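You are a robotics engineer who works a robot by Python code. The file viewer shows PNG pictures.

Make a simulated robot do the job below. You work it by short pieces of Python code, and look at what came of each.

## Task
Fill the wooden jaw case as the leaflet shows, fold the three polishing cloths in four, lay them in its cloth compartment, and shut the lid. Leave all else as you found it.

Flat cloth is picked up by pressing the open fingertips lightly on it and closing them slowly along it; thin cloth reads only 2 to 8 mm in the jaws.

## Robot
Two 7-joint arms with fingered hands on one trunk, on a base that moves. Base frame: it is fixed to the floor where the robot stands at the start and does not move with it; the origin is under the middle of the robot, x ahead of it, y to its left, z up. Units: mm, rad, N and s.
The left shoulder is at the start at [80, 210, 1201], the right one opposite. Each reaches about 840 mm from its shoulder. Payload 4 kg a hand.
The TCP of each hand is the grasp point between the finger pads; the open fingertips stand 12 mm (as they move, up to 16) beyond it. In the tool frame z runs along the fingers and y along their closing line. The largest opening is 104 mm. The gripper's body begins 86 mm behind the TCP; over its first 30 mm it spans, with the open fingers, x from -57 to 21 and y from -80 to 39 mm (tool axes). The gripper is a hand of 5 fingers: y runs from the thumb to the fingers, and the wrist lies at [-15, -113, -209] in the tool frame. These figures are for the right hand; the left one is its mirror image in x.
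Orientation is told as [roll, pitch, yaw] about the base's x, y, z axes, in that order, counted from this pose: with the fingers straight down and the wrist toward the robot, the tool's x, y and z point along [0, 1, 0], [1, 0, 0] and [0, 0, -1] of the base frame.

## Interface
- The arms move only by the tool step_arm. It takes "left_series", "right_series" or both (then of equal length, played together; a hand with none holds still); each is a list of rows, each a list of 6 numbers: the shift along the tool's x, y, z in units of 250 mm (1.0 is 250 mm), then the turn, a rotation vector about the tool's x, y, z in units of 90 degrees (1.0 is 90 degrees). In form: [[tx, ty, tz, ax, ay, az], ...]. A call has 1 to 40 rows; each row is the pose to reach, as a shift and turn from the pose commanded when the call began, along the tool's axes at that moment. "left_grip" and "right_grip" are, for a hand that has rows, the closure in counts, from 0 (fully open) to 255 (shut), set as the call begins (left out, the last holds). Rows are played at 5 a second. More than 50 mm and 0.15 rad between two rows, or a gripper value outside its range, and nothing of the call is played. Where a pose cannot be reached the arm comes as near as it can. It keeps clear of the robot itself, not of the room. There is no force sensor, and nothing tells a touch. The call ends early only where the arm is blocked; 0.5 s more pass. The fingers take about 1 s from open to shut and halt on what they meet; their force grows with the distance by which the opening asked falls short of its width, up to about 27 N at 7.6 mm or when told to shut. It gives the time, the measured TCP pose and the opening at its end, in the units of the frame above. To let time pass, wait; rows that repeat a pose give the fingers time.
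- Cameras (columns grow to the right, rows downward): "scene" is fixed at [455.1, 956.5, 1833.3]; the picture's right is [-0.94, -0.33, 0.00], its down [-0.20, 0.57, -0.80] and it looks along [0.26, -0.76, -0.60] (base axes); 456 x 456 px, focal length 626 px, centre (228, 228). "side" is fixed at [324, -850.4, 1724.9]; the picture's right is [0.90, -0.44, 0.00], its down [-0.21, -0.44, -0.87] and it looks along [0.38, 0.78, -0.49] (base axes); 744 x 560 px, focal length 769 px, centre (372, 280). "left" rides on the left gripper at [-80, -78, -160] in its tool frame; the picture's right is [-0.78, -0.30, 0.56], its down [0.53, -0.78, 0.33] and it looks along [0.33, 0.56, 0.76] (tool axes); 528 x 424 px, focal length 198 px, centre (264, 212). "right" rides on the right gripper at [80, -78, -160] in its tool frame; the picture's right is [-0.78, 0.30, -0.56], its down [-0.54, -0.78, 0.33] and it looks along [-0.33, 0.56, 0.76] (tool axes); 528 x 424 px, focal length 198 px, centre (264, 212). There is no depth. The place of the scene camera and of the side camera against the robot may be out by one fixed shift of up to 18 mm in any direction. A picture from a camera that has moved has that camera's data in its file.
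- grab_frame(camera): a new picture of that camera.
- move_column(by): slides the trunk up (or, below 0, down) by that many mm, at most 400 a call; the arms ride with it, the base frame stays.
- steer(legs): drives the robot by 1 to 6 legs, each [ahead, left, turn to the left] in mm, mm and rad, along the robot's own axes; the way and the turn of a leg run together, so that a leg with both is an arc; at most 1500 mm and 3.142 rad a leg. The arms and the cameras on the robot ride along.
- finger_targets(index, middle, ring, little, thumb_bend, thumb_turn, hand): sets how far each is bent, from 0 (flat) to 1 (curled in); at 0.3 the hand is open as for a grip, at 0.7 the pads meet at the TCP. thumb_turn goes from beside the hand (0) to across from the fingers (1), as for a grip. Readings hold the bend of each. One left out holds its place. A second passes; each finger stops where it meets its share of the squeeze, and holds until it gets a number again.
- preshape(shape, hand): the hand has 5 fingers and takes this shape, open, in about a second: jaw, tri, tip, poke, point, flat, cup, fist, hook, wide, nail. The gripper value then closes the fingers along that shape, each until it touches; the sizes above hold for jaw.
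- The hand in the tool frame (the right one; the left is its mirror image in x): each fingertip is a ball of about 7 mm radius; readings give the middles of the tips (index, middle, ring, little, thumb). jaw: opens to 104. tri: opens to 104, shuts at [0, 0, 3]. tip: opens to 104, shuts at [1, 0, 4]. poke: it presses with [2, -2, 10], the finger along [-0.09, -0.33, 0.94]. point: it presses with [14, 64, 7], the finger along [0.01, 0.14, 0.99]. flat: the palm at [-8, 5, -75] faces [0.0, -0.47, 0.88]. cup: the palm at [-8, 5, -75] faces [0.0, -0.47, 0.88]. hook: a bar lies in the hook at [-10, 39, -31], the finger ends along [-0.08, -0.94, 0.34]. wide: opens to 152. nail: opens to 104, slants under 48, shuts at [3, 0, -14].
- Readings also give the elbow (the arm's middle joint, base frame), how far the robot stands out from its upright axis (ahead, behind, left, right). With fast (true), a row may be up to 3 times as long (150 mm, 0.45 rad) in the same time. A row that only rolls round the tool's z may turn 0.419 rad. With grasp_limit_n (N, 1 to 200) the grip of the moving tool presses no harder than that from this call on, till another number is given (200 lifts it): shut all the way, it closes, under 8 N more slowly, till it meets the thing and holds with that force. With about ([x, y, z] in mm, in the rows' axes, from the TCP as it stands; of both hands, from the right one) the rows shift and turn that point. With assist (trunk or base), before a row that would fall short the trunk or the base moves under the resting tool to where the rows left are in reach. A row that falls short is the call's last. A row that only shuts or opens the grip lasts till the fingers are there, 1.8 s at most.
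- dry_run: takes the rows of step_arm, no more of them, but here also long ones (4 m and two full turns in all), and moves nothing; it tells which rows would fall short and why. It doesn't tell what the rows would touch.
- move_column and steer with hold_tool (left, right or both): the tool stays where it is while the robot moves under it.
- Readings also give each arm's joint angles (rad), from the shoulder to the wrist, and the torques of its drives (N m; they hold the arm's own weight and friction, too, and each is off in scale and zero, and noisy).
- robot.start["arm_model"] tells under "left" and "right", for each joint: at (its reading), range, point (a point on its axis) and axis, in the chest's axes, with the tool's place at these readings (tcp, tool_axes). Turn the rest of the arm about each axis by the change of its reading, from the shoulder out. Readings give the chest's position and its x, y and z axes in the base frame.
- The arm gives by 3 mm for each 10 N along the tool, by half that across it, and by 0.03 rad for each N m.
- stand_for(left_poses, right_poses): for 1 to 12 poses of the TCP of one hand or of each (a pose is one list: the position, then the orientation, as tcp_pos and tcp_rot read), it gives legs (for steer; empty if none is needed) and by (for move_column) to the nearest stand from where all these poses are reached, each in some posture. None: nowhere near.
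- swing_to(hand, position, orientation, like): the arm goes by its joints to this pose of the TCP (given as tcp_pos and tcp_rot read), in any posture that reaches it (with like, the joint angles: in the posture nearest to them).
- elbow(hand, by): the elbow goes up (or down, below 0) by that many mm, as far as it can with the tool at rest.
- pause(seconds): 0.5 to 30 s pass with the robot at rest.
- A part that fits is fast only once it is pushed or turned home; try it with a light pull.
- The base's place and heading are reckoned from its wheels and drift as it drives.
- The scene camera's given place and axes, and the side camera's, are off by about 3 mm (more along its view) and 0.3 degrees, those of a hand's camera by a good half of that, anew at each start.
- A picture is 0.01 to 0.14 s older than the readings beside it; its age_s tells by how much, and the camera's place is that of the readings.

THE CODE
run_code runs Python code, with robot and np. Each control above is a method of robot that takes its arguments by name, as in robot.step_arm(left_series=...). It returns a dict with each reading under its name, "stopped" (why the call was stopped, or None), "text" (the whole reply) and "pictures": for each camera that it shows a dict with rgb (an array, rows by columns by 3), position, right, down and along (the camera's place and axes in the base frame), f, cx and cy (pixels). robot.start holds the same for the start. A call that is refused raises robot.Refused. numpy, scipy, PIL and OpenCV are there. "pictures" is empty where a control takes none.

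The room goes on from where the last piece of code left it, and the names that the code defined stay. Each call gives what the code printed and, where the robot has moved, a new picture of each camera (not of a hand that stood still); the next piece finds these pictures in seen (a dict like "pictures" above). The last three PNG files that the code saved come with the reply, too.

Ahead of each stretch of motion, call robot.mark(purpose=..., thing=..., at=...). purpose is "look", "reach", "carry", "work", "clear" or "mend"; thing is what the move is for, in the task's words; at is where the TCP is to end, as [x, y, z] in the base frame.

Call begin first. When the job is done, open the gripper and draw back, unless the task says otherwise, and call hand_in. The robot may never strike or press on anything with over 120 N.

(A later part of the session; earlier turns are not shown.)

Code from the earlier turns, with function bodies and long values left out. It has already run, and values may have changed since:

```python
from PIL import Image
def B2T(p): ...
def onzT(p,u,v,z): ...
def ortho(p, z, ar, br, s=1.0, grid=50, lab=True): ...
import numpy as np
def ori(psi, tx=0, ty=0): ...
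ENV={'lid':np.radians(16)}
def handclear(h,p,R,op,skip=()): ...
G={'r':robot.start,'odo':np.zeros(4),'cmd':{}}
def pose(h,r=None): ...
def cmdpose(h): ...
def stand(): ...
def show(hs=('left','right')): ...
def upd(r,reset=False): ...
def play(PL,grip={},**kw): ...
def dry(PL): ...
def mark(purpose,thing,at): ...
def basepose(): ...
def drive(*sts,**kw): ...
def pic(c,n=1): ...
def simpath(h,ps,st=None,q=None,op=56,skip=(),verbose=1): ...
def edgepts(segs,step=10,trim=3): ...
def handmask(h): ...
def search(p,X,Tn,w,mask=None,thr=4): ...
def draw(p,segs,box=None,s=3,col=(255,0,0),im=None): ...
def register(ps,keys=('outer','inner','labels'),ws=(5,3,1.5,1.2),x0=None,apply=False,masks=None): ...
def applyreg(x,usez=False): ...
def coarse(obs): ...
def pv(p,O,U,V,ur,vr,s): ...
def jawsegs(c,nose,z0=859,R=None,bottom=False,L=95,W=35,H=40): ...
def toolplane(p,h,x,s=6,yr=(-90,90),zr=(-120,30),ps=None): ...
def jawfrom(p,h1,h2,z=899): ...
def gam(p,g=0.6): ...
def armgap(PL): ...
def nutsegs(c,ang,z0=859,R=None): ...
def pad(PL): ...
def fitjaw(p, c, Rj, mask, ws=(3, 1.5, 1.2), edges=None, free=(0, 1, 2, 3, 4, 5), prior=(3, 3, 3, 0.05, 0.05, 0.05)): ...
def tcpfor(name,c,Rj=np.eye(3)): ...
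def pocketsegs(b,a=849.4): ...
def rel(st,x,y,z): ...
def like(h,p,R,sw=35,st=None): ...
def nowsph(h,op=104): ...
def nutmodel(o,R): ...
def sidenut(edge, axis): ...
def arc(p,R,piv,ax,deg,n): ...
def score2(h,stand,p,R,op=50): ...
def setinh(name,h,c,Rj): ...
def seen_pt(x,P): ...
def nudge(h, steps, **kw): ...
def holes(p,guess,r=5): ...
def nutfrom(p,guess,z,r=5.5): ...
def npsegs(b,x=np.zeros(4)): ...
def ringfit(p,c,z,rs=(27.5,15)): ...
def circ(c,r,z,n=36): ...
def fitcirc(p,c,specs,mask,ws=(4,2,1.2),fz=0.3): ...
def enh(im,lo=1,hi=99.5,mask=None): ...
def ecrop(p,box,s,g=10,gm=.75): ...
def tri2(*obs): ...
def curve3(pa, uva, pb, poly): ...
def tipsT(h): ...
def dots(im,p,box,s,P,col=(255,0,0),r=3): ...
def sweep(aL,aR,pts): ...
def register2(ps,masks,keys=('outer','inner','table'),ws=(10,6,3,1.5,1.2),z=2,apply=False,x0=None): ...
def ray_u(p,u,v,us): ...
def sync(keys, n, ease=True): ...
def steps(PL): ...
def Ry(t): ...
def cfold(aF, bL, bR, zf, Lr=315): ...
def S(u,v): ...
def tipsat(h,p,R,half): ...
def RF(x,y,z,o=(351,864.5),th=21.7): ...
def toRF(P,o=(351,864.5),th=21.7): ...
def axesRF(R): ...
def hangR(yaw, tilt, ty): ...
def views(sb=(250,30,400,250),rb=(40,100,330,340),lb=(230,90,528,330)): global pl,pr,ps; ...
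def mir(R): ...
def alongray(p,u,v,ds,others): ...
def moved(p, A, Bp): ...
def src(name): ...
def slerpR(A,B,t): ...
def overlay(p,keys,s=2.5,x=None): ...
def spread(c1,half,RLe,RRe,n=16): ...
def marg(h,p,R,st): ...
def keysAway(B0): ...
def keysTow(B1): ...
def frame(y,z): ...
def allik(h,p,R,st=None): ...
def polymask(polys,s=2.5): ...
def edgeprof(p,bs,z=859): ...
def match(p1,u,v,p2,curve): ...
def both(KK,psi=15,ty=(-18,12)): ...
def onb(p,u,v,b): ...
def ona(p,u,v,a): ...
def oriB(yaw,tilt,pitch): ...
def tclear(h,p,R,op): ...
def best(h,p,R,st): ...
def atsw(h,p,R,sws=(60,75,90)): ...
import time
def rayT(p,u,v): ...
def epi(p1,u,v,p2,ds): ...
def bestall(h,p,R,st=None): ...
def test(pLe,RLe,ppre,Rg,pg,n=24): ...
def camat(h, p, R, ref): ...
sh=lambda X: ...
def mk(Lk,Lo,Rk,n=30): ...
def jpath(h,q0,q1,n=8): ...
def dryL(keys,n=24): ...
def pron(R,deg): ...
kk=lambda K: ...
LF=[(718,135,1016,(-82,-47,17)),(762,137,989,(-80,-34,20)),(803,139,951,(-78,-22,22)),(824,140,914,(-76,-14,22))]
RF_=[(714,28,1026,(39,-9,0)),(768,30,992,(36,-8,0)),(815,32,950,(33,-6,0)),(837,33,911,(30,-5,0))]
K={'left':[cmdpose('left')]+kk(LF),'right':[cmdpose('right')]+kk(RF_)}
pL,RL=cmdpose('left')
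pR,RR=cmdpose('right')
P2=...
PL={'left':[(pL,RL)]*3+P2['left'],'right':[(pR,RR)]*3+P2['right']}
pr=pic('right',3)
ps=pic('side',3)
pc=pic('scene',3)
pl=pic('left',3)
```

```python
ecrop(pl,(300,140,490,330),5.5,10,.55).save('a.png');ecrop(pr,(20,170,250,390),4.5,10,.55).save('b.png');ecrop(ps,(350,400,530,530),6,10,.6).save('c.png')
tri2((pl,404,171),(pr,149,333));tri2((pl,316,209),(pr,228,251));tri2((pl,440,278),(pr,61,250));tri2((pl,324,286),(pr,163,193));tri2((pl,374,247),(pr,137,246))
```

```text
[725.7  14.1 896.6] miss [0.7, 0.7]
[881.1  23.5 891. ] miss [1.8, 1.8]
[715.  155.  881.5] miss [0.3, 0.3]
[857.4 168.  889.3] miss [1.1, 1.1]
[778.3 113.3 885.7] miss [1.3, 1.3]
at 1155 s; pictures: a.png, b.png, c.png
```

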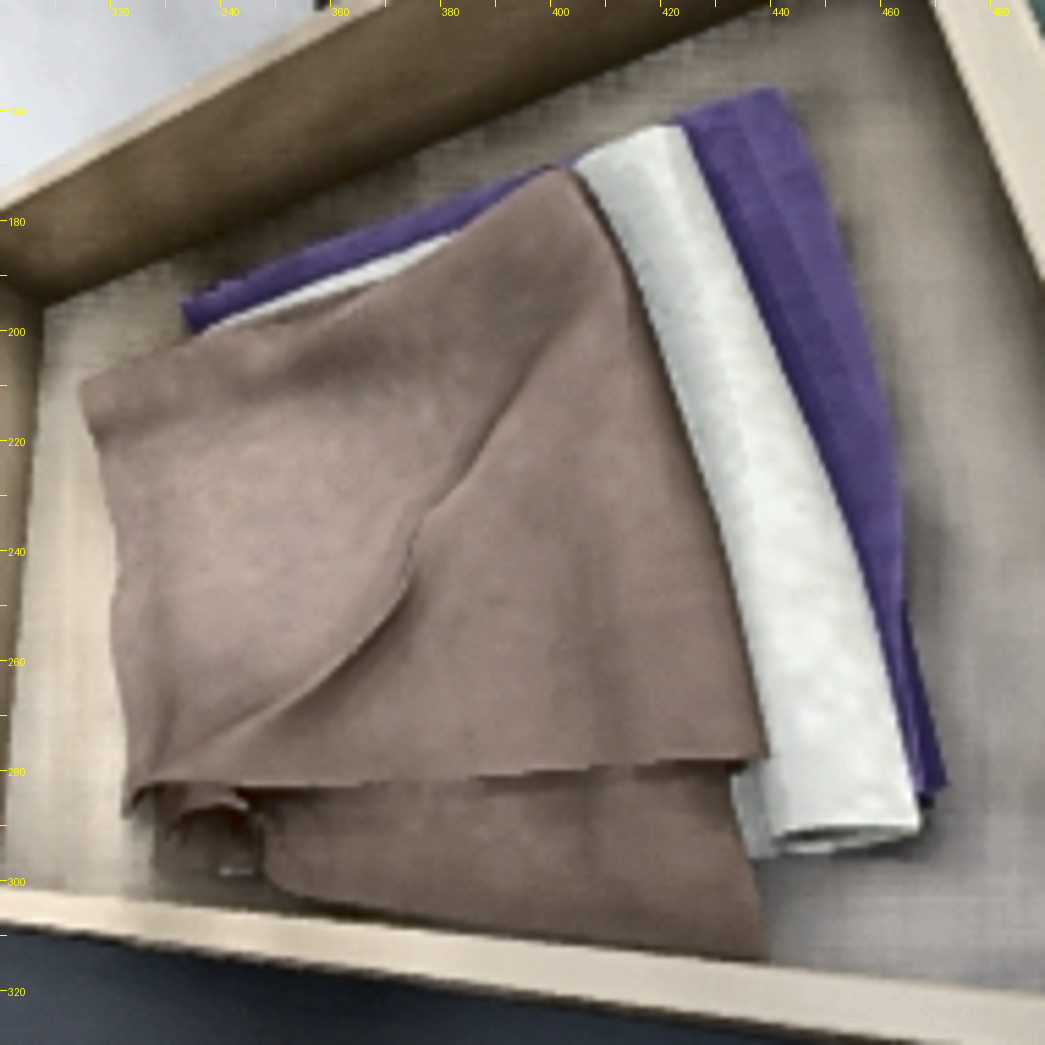

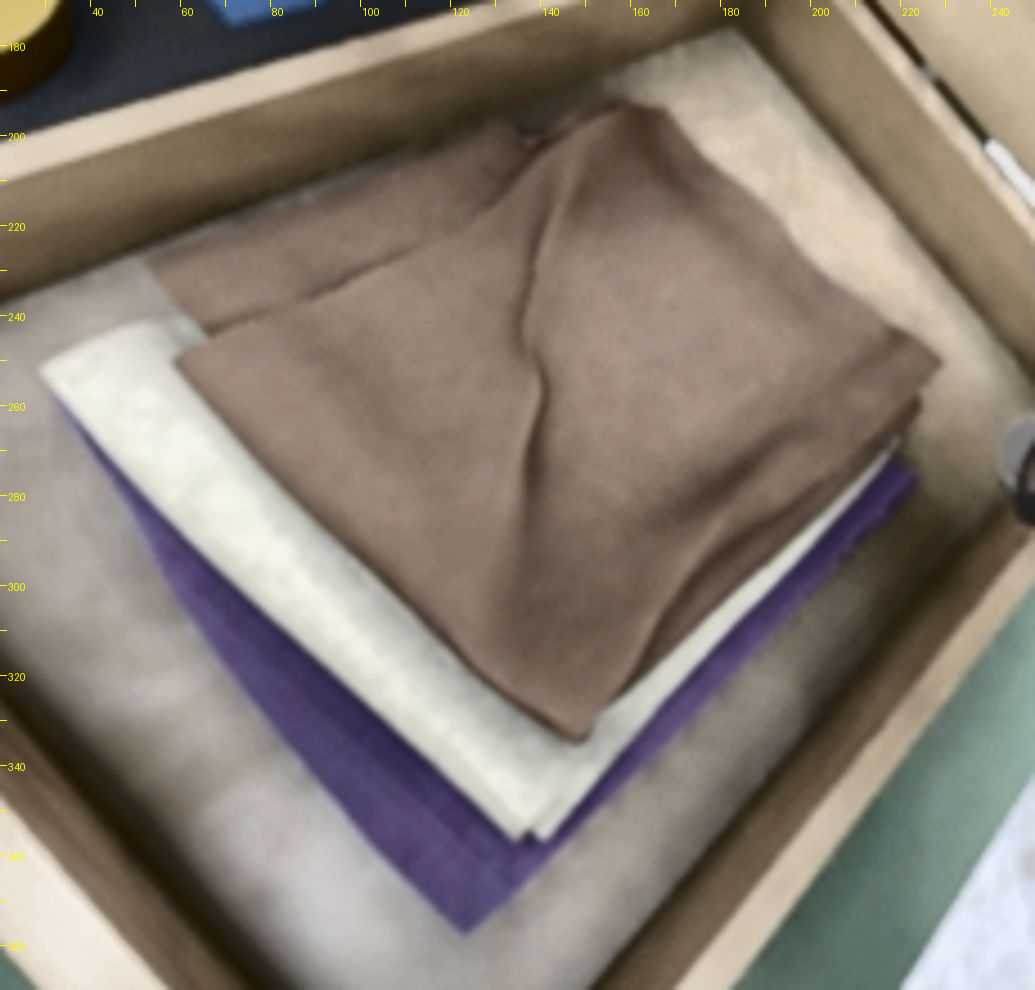

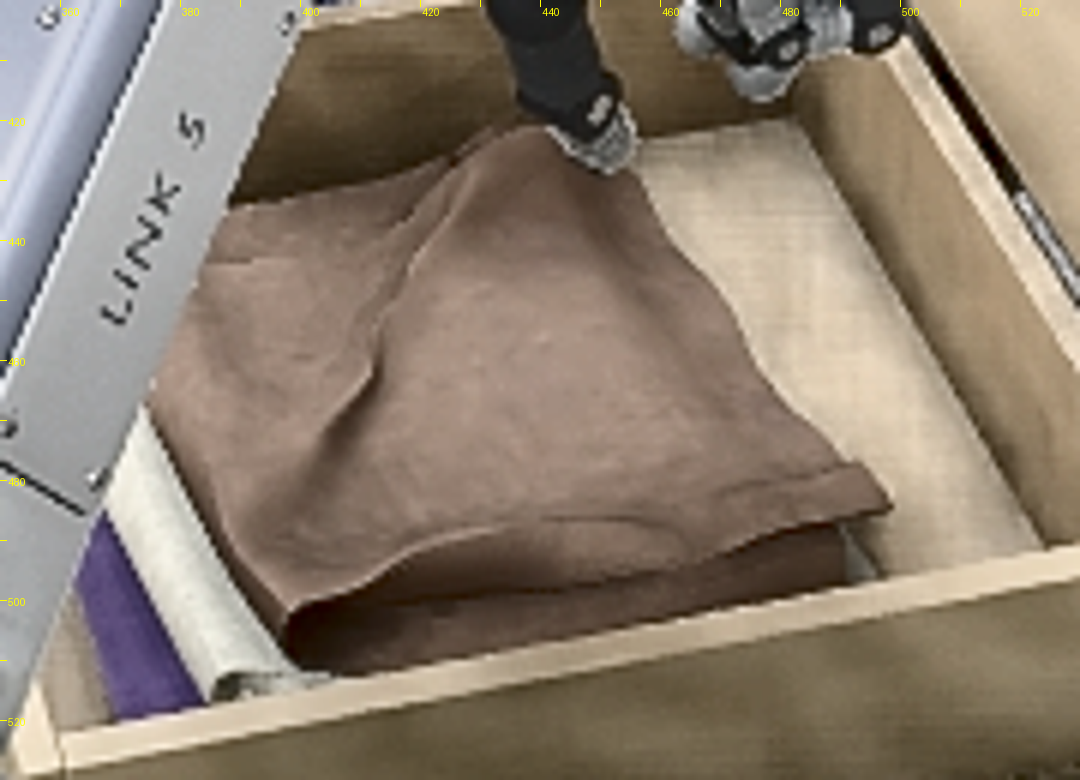

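```python
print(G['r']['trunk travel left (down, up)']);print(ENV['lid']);print(src('clear'));print(src('handsph'));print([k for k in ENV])
HG=np.array([939,931.])
def barp(th,r=255,n=50,b=222):
    t=np.radians(th);return np.array([HG[0]-r*np.cos(t)+n*np.sin(t),b,HG[1]+r*np.sin(t)+n*np.cos(t)])
for sa,cz in[(240,1220),(300,1220),(300,1300),(300,1380),(340,1220),(340,1300),(280,1380)]:
    st=(sa,69,0,cz)
    for tx0,tx1 in[(0,-5),(-12,-5)]:
        print(sa,cz,tx0,[bestall('left',barp(th)+[0,0,-12+(90 if i==0 else 0)],ori(0,tx0+(tx1-tx0)*(106-th)/106,-8),st)[0] for i,th in enumerate((106,106,85,60,40,20,0))])
```

```text
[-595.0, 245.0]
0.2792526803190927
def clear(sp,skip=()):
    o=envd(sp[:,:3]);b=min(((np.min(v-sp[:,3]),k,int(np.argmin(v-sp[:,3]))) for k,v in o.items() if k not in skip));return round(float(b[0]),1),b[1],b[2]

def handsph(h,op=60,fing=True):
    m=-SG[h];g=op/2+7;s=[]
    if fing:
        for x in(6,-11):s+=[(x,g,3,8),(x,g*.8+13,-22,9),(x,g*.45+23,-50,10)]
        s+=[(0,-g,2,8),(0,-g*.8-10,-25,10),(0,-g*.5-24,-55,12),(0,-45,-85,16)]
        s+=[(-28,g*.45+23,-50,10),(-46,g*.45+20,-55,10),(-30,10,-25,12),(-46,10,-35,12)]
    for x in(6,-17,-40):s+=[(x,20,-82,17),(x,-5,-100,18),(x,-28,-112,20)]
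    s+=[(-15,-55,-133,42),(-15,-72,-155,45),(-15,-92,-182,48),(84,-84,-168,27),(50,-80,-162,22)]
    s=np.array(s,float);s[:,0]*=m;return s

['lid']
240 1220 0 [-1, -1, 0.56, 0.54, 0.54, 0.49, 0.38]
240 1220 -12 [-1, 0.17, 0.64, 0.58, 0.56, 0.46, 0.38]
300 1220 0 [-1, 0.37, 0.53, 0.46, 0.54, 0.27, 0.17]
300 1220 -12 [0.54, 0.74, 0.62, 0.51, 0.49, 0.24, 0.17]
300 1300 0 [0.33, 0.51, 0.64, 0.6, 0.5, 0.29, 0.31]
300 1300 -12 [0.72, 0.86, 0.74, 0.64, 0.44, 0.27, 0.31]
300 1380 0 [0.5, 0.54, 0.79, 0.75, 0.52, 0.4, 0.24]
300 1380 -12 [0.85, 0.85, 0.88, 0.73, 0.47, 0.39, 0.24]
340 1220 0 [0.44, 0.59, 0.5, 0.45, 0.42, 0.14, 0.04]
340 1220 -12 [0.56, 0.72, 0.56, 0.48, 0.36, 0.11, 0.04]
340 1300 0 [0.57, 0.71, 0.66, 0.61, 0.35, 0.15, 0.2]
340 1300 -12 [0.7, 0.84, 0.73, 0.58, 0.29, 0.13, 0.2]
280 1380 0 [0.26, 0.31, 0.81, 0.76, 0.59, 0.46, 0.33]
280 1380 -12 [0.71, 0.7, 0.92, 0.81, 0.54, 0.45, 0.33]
at 1155 s; pictures: none, as the robot has not moved
```

```python
mark('reach','lid handle',(855,163,1198))
upd(robot.move_column(by=150),True);show()
bp=basepose();drive((bp[0]+55,bp[1],bp[2]))
time.sleep(1.5)
pr=pic('right',3);pl=pic('left',3)
overlay(pl,('outer','inner','table')).save('a.png');overlay(pr,('outer','inner','table')).save('b.png');print(src('grab'),src('upd'))
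```

```text
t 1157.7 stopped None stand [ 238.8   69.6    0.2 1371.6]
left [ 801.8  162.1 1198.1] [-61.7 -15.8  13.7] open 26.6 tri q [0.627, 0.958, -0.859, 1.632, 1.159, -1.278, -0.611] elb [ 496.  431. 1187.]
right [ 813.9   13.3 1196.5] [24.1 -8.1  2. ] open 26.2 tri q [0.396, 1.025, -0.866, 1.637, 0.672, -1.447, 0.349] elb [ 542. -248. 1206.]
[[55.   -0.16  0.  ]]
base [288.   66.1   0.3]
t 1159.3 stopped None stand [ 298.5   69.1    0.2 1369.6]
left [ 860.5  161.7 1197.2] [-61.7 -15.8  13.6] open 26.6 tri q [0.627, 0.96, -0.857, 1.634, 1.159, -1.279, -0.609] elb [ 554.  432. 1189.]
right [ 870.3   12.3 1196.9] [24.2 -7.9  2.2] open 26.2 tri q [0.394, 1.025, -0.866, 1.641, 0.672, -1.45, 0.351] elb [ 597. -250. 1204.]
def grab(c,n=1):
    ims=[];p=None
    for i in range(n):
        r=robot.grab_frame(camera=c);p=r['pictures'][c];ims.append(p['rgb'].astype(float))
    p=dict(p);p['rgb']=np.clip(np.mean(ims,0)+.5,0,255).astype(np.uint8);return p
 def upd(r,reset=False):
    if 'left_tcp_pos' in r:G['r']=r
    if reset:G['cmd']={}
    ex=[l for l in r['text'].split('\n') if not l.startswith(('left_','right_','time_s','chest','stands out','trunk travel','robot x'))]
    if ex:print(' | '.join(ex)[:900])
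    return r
at 1159 s; pictures: scene, right, left, side, a.png, b.png
```

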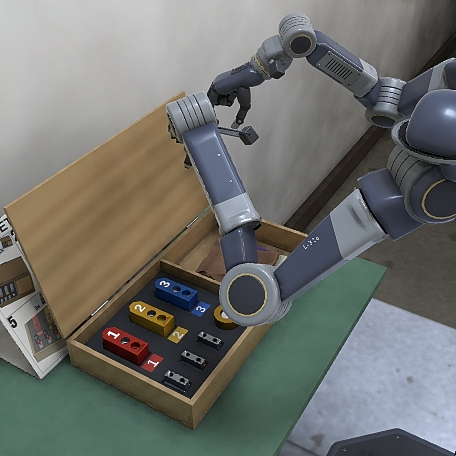

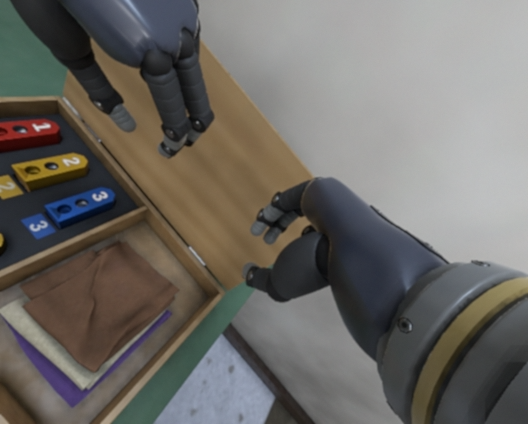

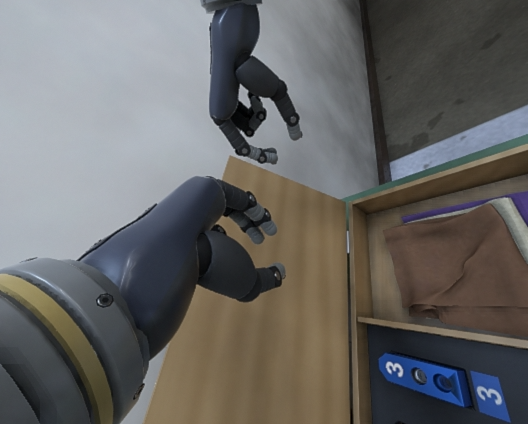

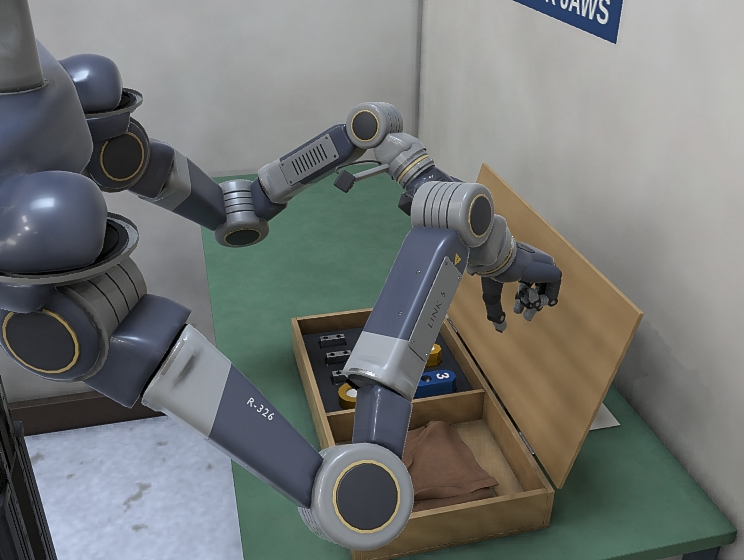

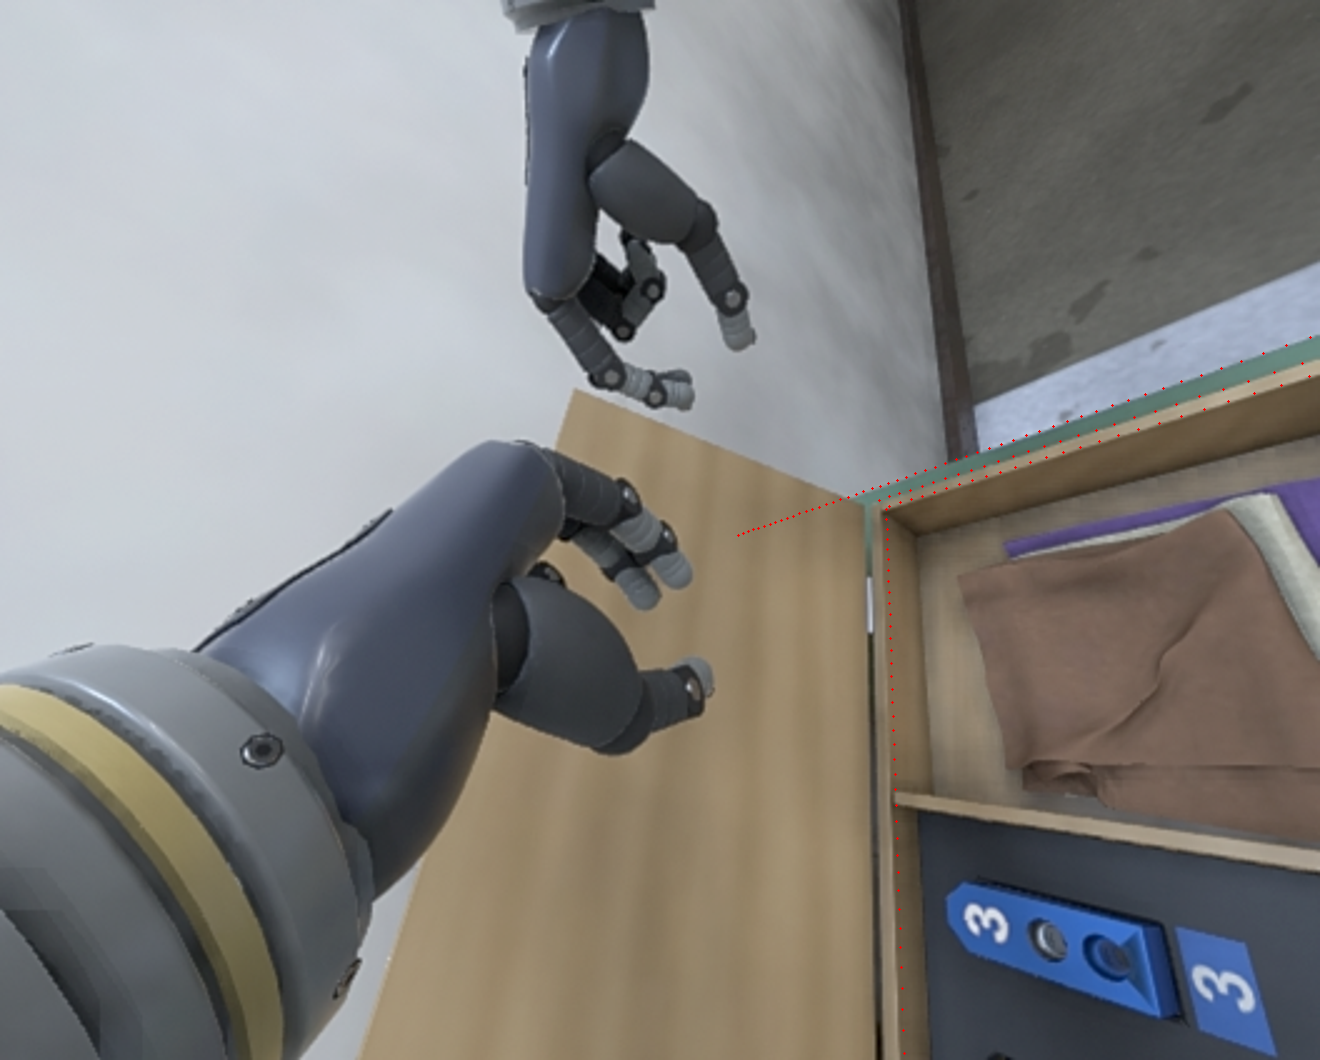

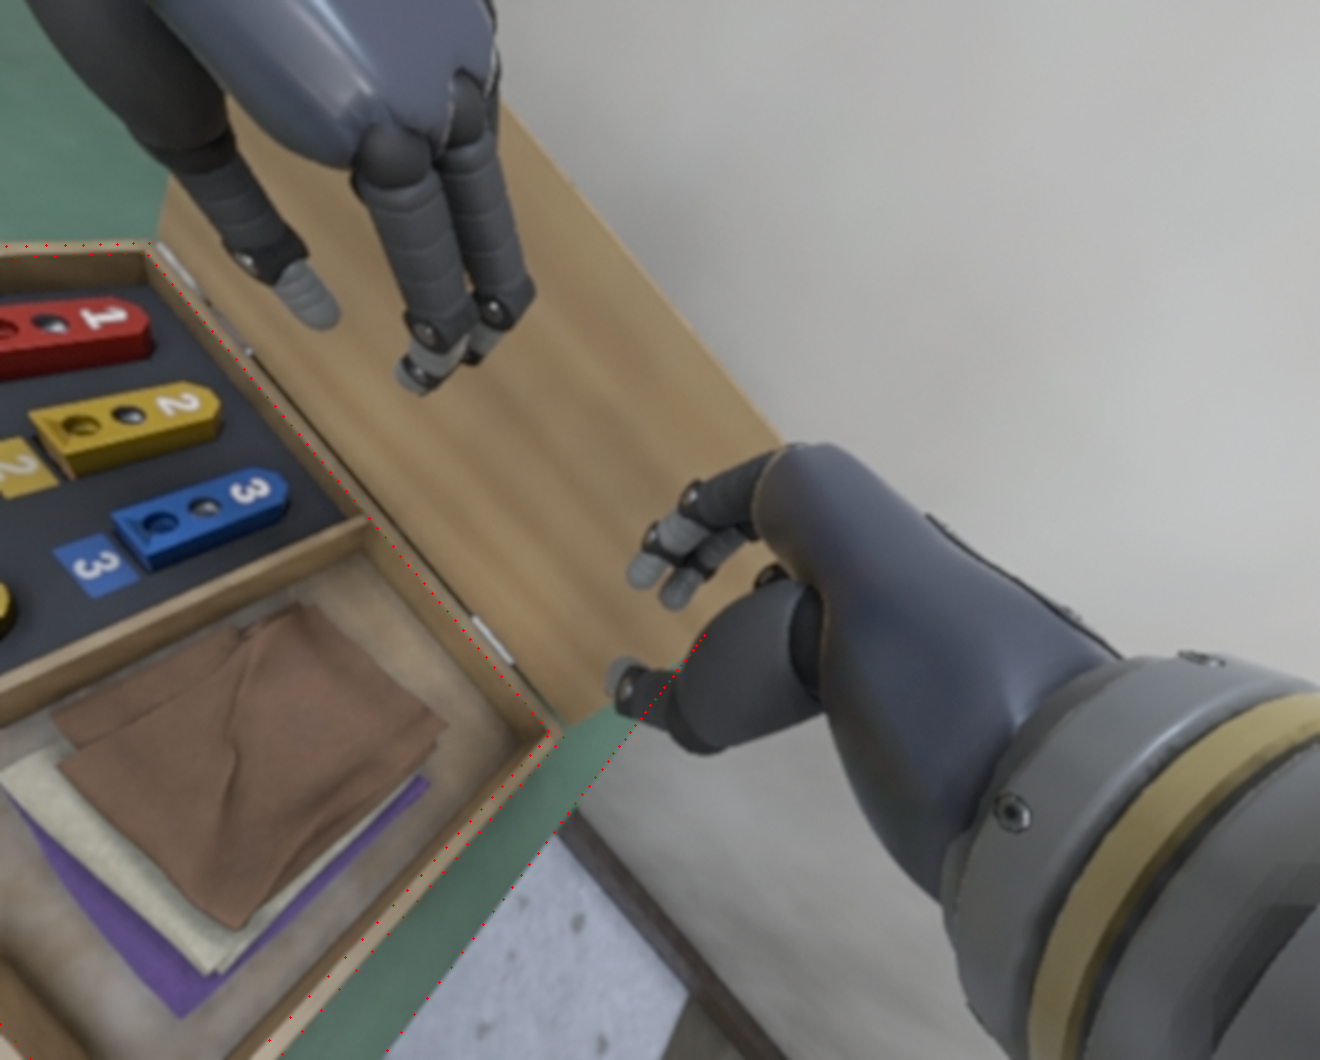

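```python
pL,RL=cmdpose('left');pR,RR=cmdpose('right')
ppre=np.array([1052,222,1285.]);Rg=ori(0,-8,-6)
K={'left':[(pL,RL),(np.array([900,185,1255.]),slerpR(RL,Rg,.35)),(np.array([975,210,1290.]),slerpR(RL,Rg,.75)),(ppre,Rg)],
   'right':[(pR,RR),(np.array([825,-70,1200.]),ori(20,-12,8)),(np.array([790,-160,1195.]),ori(15,-16,14)),(np.array([770,-220,1185.]),ori(12,-18,18))]}
PL=sync(K,14);steps(PL);simpath('left',PL['left'],op=35);simpath('right',PL['right'],op=35);print(armgap(PL));dry(PL)
mark('reach','lid handle',ppre)
play(PL,{'left':165});show()
pl=pic('left',3)
Image.fromarray(gam(pl,.7)['rgb']).resize((1056,848),Image.LANCZOS).save('a.png')
```

```text
left max mm 23.8 max rad 0.122
right max mm 27.0 max rad 0.043
left rows 14 clear (60.5, 'lid', 6, 13) margin (0.62, 6, 8) end sw 39 [ 0.19  1.47 -0.67  0.75  0.62 -1.27  0.33]
right rows 14 clear (103.0, 'lid', 5, 0) margin (0.45, 6, 8) end sw 18 [ 1.17  0.55 -0.62  1.97  1.03 -1.52 -0.07]
[90, 108, 132, 164, 197, 225, 258, 295, 330, 361, 383, 388, 386, 385]
['every row is in reach']
left joints allow a turn about the tool's z of: [0.698, -0.873] | right joints allow a turn about the tool's z of: [1.222, -3.142]
t 1163.1 stopped None stand [ 294.3   67.6    0.2 1369.7]
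left [1051.9  225.3 1287.6] [-0.1 -8.2 -5.9] open 35.7 tri q [0.211, 1.501, -0.747, 0.73, 0.696, -1.237, 0.344] elb [ 660.  356. 1335.]
right [ 768.4 -219.9 1186.4] [ 11.9 -18.   17.8] open 26.2 tri q [1.145, 0.557, -0.613, 1.972, 1.014, -1.52, -0.07] elb [ 422. -276. 1104.]
at 1163 s; pictures: scene, right, left, side, a.png
```

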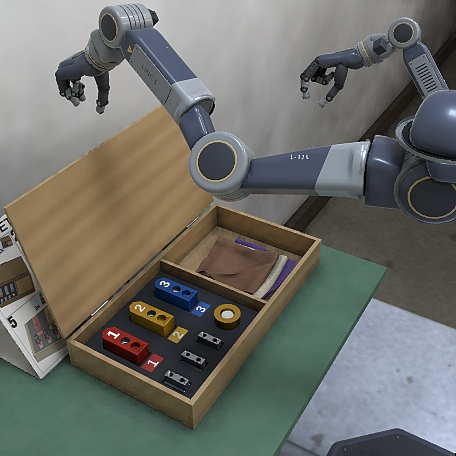

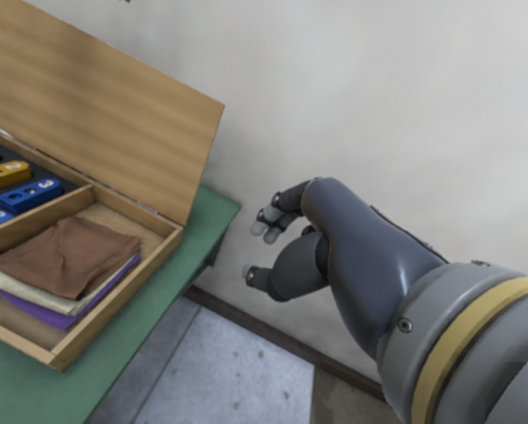

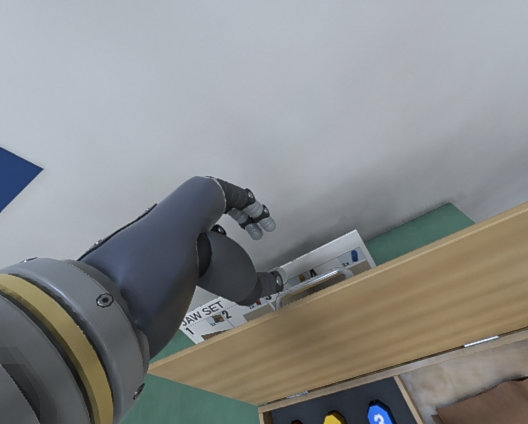

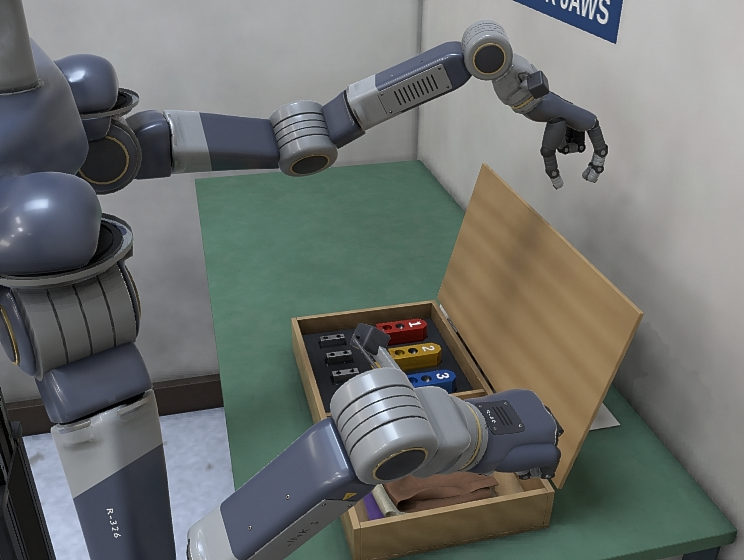

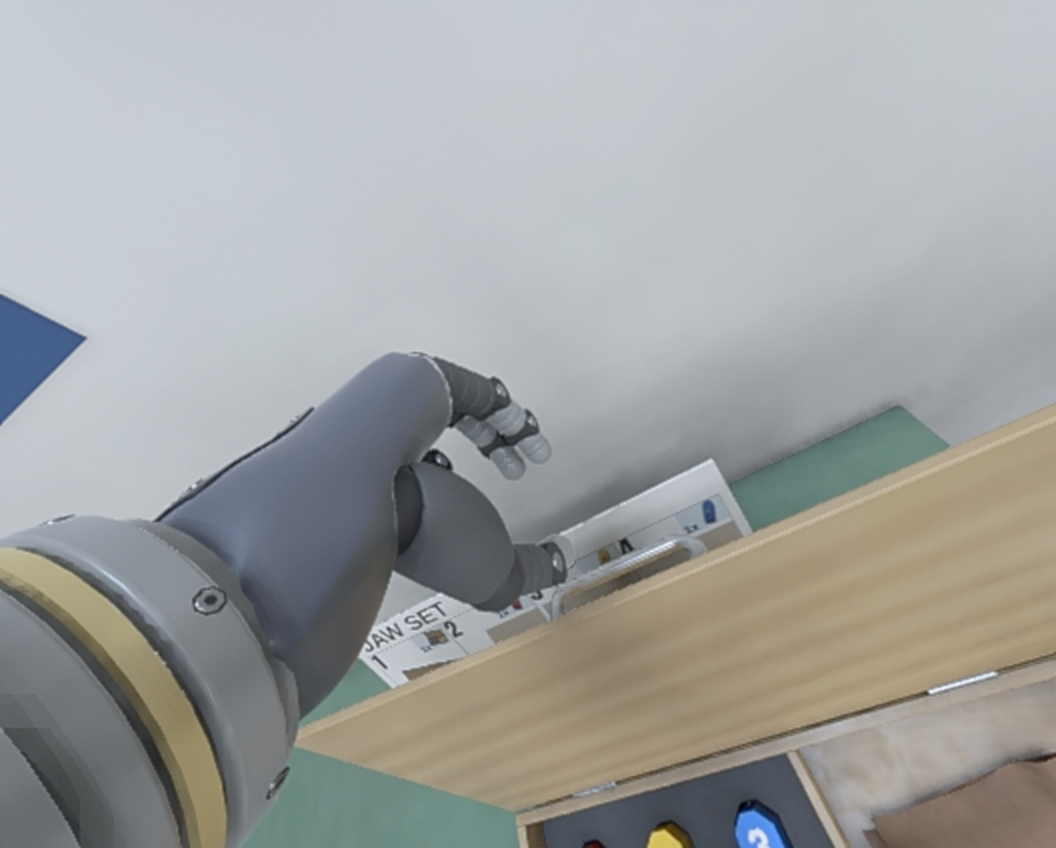

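```python
pl=pic('left',4);pl0=pl;pr=pic('right',3);ps=pic('side',3);pc=pic('scene',3)
ecrop(pl,(255,245,385,325),8,5,.7).save('a.png');overlay(pl,('outer','inner','table')).save('b.png')
print(rayT(pl,264,212)[0].round(1))
c1=tri2((pr,224.5,104.5),(ps,643,313),(pc,185,91));c2=tri2((pl,149.5,373),(ps,484.5,164),(pc,3.5,208))
for uv in[(280,297),(310,283),(343,270)]:print(uv,[onzT(pl,*uv,z) for z in(1160,1175,1190)])
```

```text
[ 953.   160.7 1442.9]
[1016.9  -48.9 1212.8] miss [2.3, 2.4, 1.2]
[1016.9  493.1 1209.2] miss [6.8, 3.0, 4.4]
(280, 297) [array([1051.5,  279.4, 1160. ]), array([1046.2,  273.2, 1175. ]), array([1041. ,  266.9, 1190. ])]
(310, 283) [array([1052.5,  229. , 1160. ]), array([1047.2,  225.4, 1175. ]), array([1042. ,  221.8, 1190. ])]
(343, 270) [array([1050.6,  179.8, 1160. ]), array([1045.5,  178.7, 1175. ]), array([1040.2,  177.7, 1190. ])]
at 1163 s; pictures: a.png, b.png
```

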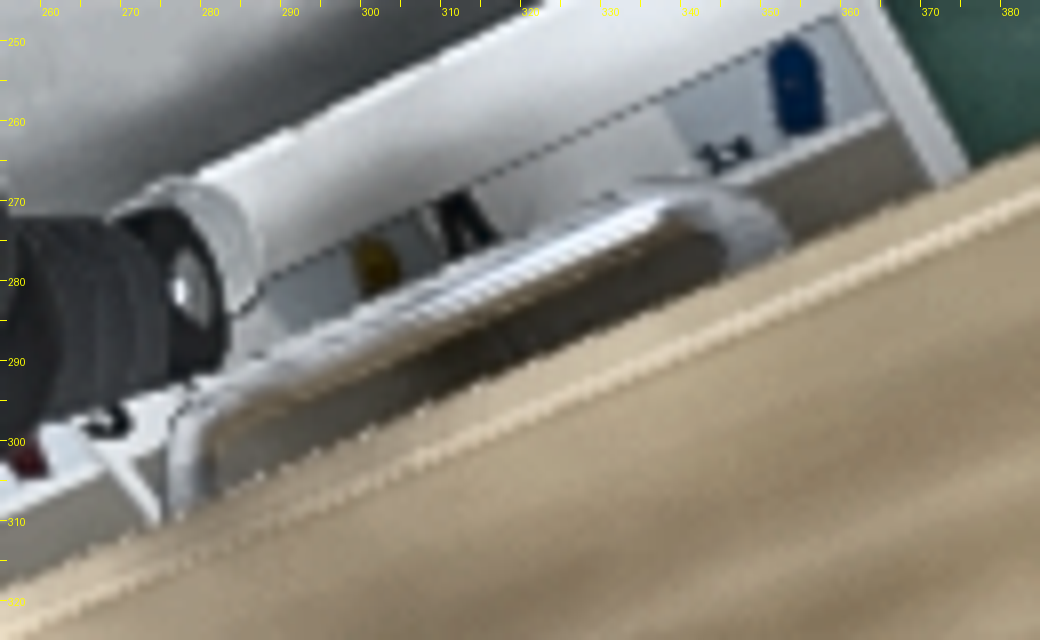

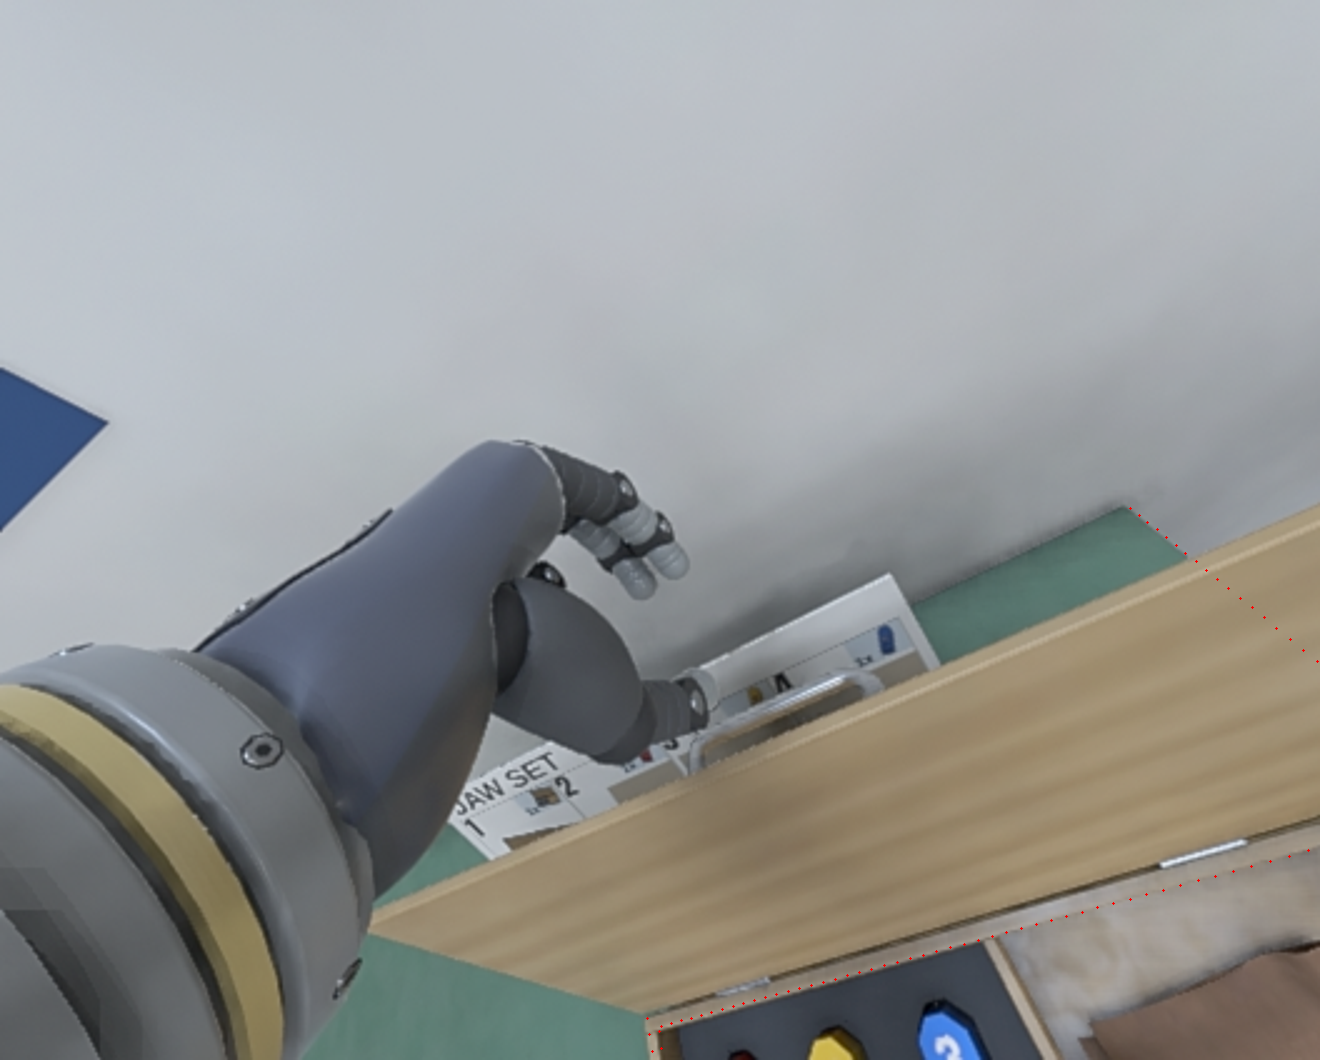

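```python
mlm=polymask([[(0,640),(490,420),(700,540),(730,720),(620,780),(460,790),(370,930),(260,1060),(0,1060)],[(1050,980),(1320,900),(1320,1060),(1030,1060)]])
ecrop(pl,(265,255,365,320),10,5,.9).save('a.png');ecrop(pl,(130,300,528,424),2.6,20,.8).save('b.png')
# lid top: front edge (bright line) and back edge (silhouette)
for nm,uv in[('front',(300,304.5)),('front',(380,270.5)),('back',(300,299.3)),('back',(380,264.8))]:print(nm,onzT(pl,*uv,1211 if nm=='front' else 1208))
print('hinges',onzT(pl,288,398,932),onzT(pl,308,393,932),onzT(pl,465,346,932),onzT(pl,498,337.5,932))
print('lid left end',onzT(pl,149.5,373,1211))
for z in(1155,1165,1175,1185):
    L=onzT(pl,278.3,304,z+3);Rr=onzT(pl,349,275.5,z+3);print(z,L,Rr,((L[1]+Rr[1])/2).round(1),(L[1]-Rr[1]).round(1),onzT(pl,310,283.5,z),np.linalg.norm(onzT(pl,308.7,280.3,z)-onzT(pl,311.5,286.8,z)).round(1))
```

```text
front [1017.1  236.6 1211. ]
front [1017.9  143.8 1211. ]
back [1023.1  235.6 1208. ]
back [1023.8  140.4 1208. ]
hinges [935.3 416.9 932. ] [934.4 370.2 932. ] [938.1  76.8 932. ] [937.2  29.6 932. ]
lid left end [1009.6  485.7 1211. ]
1155 [1043.9  285.8 1158. ] [1041.7  176.2 1158. ] 231.0 109.6 [1053.6  230.5 1155. ] 10.0
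1165 [1040.6  281.5 1168. ] [1038.6  175.7 1168. ] 228.6 105.8 [1050.1  228.1 1165. ] 9.6
1175 [1037.5  277.  1178. ] [1035.5  175.1 1178. ] 226.0 101.9 [1046.6  225.6 1175. ] 9.4
1185 [1034.3  272.7 1188. ] [1032.3  174.6 1188. ] 223.6 98.1 [1043.1  223.2 1185. ] 9.0
at 1163 s; pictures: a.png, b.png
```

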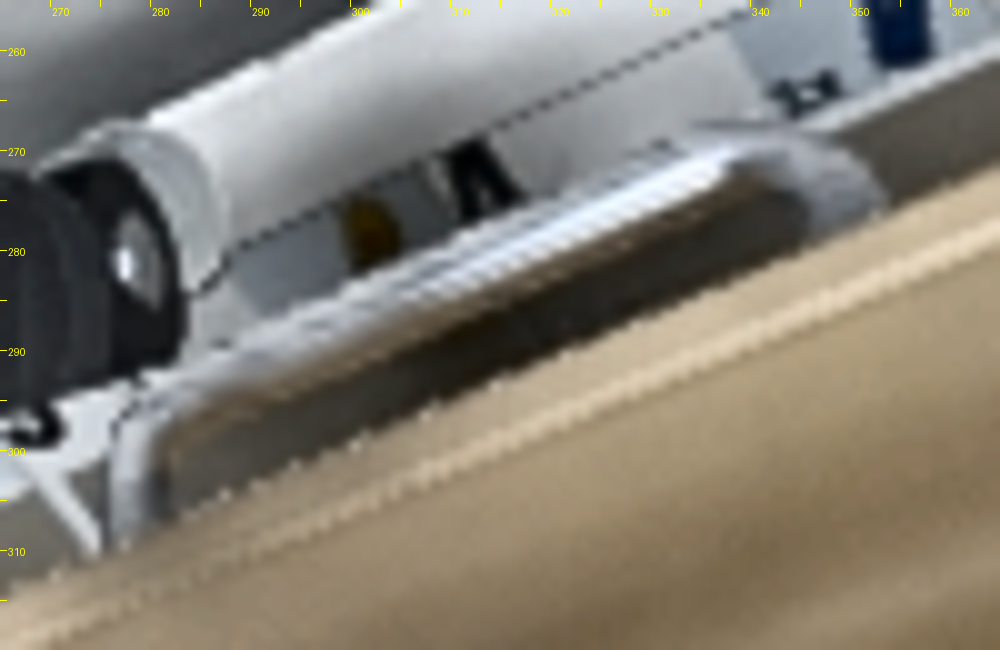

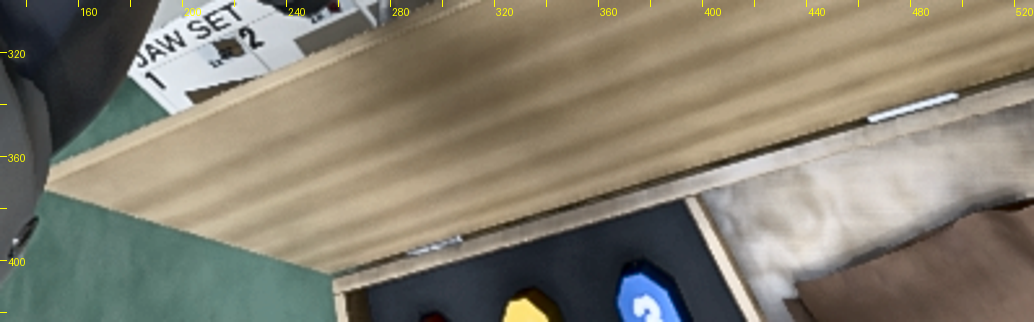

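```python
show('lr') if False else None
for n in ['ori','barp','simpath','handclear','bestall','play','plan','sync','tipsT','pic','ecrop','tri2','dry','grip','mark']:
    try:
        print(src(n))
    except Exception as e:
        print(n,e)
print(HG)
print(pose('left'),pose('right'),stand())
```

```text
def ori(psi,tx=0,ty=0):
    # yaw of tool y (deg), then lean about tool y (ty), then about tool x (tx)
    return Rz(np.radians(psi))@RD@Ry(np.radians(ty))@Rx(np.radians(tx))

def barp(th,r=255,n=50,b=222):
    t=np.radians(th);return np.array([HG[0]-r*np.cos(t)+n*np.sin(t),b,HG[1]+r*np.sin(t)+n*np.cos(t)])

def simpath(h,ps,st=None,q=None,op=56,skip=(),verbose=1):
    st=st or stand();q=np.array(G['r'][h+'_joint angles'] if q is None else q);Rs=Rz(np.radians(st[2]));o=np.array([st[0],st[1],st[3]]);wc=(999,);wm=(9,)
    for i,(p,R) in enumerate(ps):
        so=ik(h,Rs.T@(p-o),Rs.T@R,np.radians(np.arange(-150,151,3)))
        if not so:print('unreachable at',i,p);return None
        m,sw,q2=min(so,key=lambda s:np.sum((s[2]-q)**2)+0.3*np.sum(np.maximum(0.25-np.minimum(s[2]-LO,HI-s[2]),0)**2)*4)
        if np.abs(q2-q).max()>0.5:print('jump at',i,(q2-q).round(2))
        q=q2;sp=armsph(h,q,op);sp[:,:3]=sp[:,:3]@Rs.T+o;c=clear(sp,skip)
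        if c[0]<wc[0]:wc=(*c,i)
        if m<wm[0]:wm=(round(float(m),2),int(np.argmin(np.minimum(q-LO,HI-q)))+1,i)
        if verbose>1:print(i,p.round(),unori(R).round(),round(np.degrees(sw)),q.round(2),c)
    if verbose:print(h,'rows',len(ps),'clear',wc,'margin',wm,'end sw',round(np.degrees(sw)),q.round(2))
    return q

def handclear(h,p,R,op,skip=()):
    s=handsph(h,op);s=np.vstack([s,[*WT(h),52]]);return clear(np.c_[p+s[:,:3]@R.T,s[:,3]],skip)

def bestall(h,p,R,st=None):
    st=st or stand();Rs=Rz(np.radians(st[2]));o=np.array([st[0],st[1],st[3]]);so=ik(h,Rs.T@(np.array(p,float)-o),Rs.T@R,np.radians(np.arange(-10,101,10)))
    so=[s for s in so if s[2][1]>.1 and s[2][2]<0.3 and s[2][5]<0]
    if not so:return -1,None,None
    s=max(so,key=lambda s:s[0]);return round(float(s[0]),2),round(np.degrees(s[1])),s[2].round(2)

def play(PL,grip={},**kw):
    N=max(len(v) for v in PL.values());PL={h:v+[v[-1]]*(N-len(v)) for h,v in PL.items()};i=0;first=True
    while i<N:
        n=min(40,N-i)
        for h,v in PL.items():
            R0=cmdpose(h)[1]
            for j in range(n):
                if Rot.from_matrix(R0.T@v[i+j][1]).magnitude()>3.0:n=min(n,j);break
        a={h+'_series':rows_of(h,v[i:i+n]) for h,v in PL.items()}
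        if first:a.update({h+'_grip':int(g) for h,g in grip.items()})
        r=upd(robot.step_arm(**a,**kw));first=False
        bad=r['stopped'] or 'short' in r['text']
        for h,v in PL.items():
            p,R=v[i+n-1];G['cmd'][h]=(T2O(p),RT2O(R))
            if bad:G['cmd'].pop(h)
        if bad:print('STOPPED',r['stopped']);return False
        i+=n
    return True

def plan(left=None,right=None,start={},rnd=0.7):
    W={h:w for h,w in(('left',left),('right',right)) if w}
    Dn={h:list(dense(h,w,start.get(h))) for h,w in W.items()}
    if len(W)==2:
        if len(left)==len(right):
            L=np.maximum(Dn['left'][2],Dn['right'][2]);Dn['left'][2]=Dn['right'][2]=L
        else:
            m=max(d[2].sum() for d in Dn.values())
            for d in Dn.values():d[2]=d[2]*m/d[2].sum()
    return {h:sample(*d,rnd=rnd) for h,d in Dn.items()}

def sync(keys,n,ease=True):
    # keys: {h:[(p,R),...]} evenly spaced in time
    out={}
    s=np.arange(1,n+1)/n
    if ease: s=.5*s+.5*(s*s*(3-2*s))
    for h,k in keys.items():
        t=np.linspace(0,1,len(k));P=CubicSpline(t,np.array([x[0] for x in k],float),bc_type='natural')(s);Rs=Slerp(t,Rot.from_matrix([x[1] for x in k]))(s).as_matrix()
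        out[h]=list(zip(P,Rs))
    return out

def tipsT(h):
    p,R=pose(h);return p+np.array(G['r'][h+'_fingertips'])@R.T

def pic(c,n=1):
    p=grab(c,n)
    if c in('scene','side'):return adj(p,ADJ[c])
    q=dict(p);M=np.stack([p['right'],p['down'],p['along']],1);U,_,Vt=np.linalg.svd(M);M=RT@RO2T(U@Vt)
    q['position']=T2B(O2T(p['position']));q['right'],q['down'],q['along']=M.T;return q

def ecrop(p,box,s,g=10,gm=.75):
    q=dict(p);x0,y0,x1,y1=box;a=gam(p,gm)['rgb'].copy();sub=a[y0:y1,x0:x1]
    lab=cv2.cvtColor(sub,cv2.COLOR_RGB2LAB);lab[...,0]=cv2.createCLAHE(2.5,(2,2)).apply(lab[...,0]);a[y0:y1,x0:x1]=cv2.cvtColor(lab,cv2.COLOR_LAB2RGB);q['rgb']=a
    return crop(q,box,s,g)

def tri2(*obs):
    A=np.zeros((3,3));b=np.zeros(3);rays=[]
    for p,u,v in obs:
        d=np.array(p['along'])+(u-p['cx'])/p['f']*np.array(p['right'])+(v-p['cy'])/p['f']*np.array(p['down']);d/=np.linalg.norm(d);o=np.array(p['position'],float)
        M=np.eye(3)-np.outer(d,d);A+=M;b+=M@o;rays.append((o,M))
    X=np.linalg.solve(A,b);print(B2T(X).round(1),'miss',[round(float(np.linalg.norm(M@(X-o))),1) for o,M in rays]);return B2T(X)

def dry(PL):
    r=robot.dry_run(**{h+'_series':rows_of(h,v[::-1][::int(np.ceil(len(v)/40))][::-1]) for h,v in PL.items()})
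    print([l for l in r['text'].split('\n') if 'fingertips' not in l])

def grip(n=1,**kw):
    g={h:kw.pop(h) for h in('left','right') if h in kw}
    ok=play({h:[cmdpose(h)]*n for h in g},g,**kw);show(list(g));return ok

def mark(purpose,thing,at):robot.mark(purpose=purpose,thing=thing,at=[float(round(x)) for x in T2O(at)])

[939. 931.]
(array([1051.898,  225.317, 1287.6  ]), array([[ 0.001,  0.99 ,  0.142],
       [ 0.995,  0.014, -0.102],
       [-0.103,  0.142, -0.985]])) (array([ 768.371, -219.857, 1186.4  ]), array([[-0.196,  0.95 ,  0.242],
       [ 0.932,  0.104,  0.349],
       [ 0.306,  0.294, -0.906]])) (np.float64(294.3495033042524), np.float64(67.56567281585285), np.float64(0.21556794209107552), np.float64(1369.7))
at 1163 s; pictures: none, as the robot has not moved
```

```python
from PIL import Image
pl=pic('left',3);pr=pic('right',3);ps=pic('scene',3);pd=pic('side',3)
Image.fromarray(pl['rgb']).resize((1056,848),Image.LANCZOS).save('/tmp/l.png')
Image.fromarray(pr['rgb']).resize((1056,848),Image.LANCZOS).save('/tmp/r.png')
a=Image.new('RGB',(1900,900));a.paste(Image.fromarray(ps['rgb']).resize((900,900),Image.LANCZOS),(0,0));a.paste(Image.fromarray(pd['rgb']).resize((1000,753),Image.LANCZOS),(900,0));a.save('/tmp/s.png')
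print(B2T(pl['position']),B2T(pr['position']),B2T(ps['position']),B2T(pd['position']))
```

```text
[ 953.039  160.667 1442.9  ] [ 639.578 -209.754 1332.7  ] [ 245.796 1047.212 1828.034] [ 490.46  -761.285 1717.539]
at 1163 s; pictures: l.png, r.png, s.png
```

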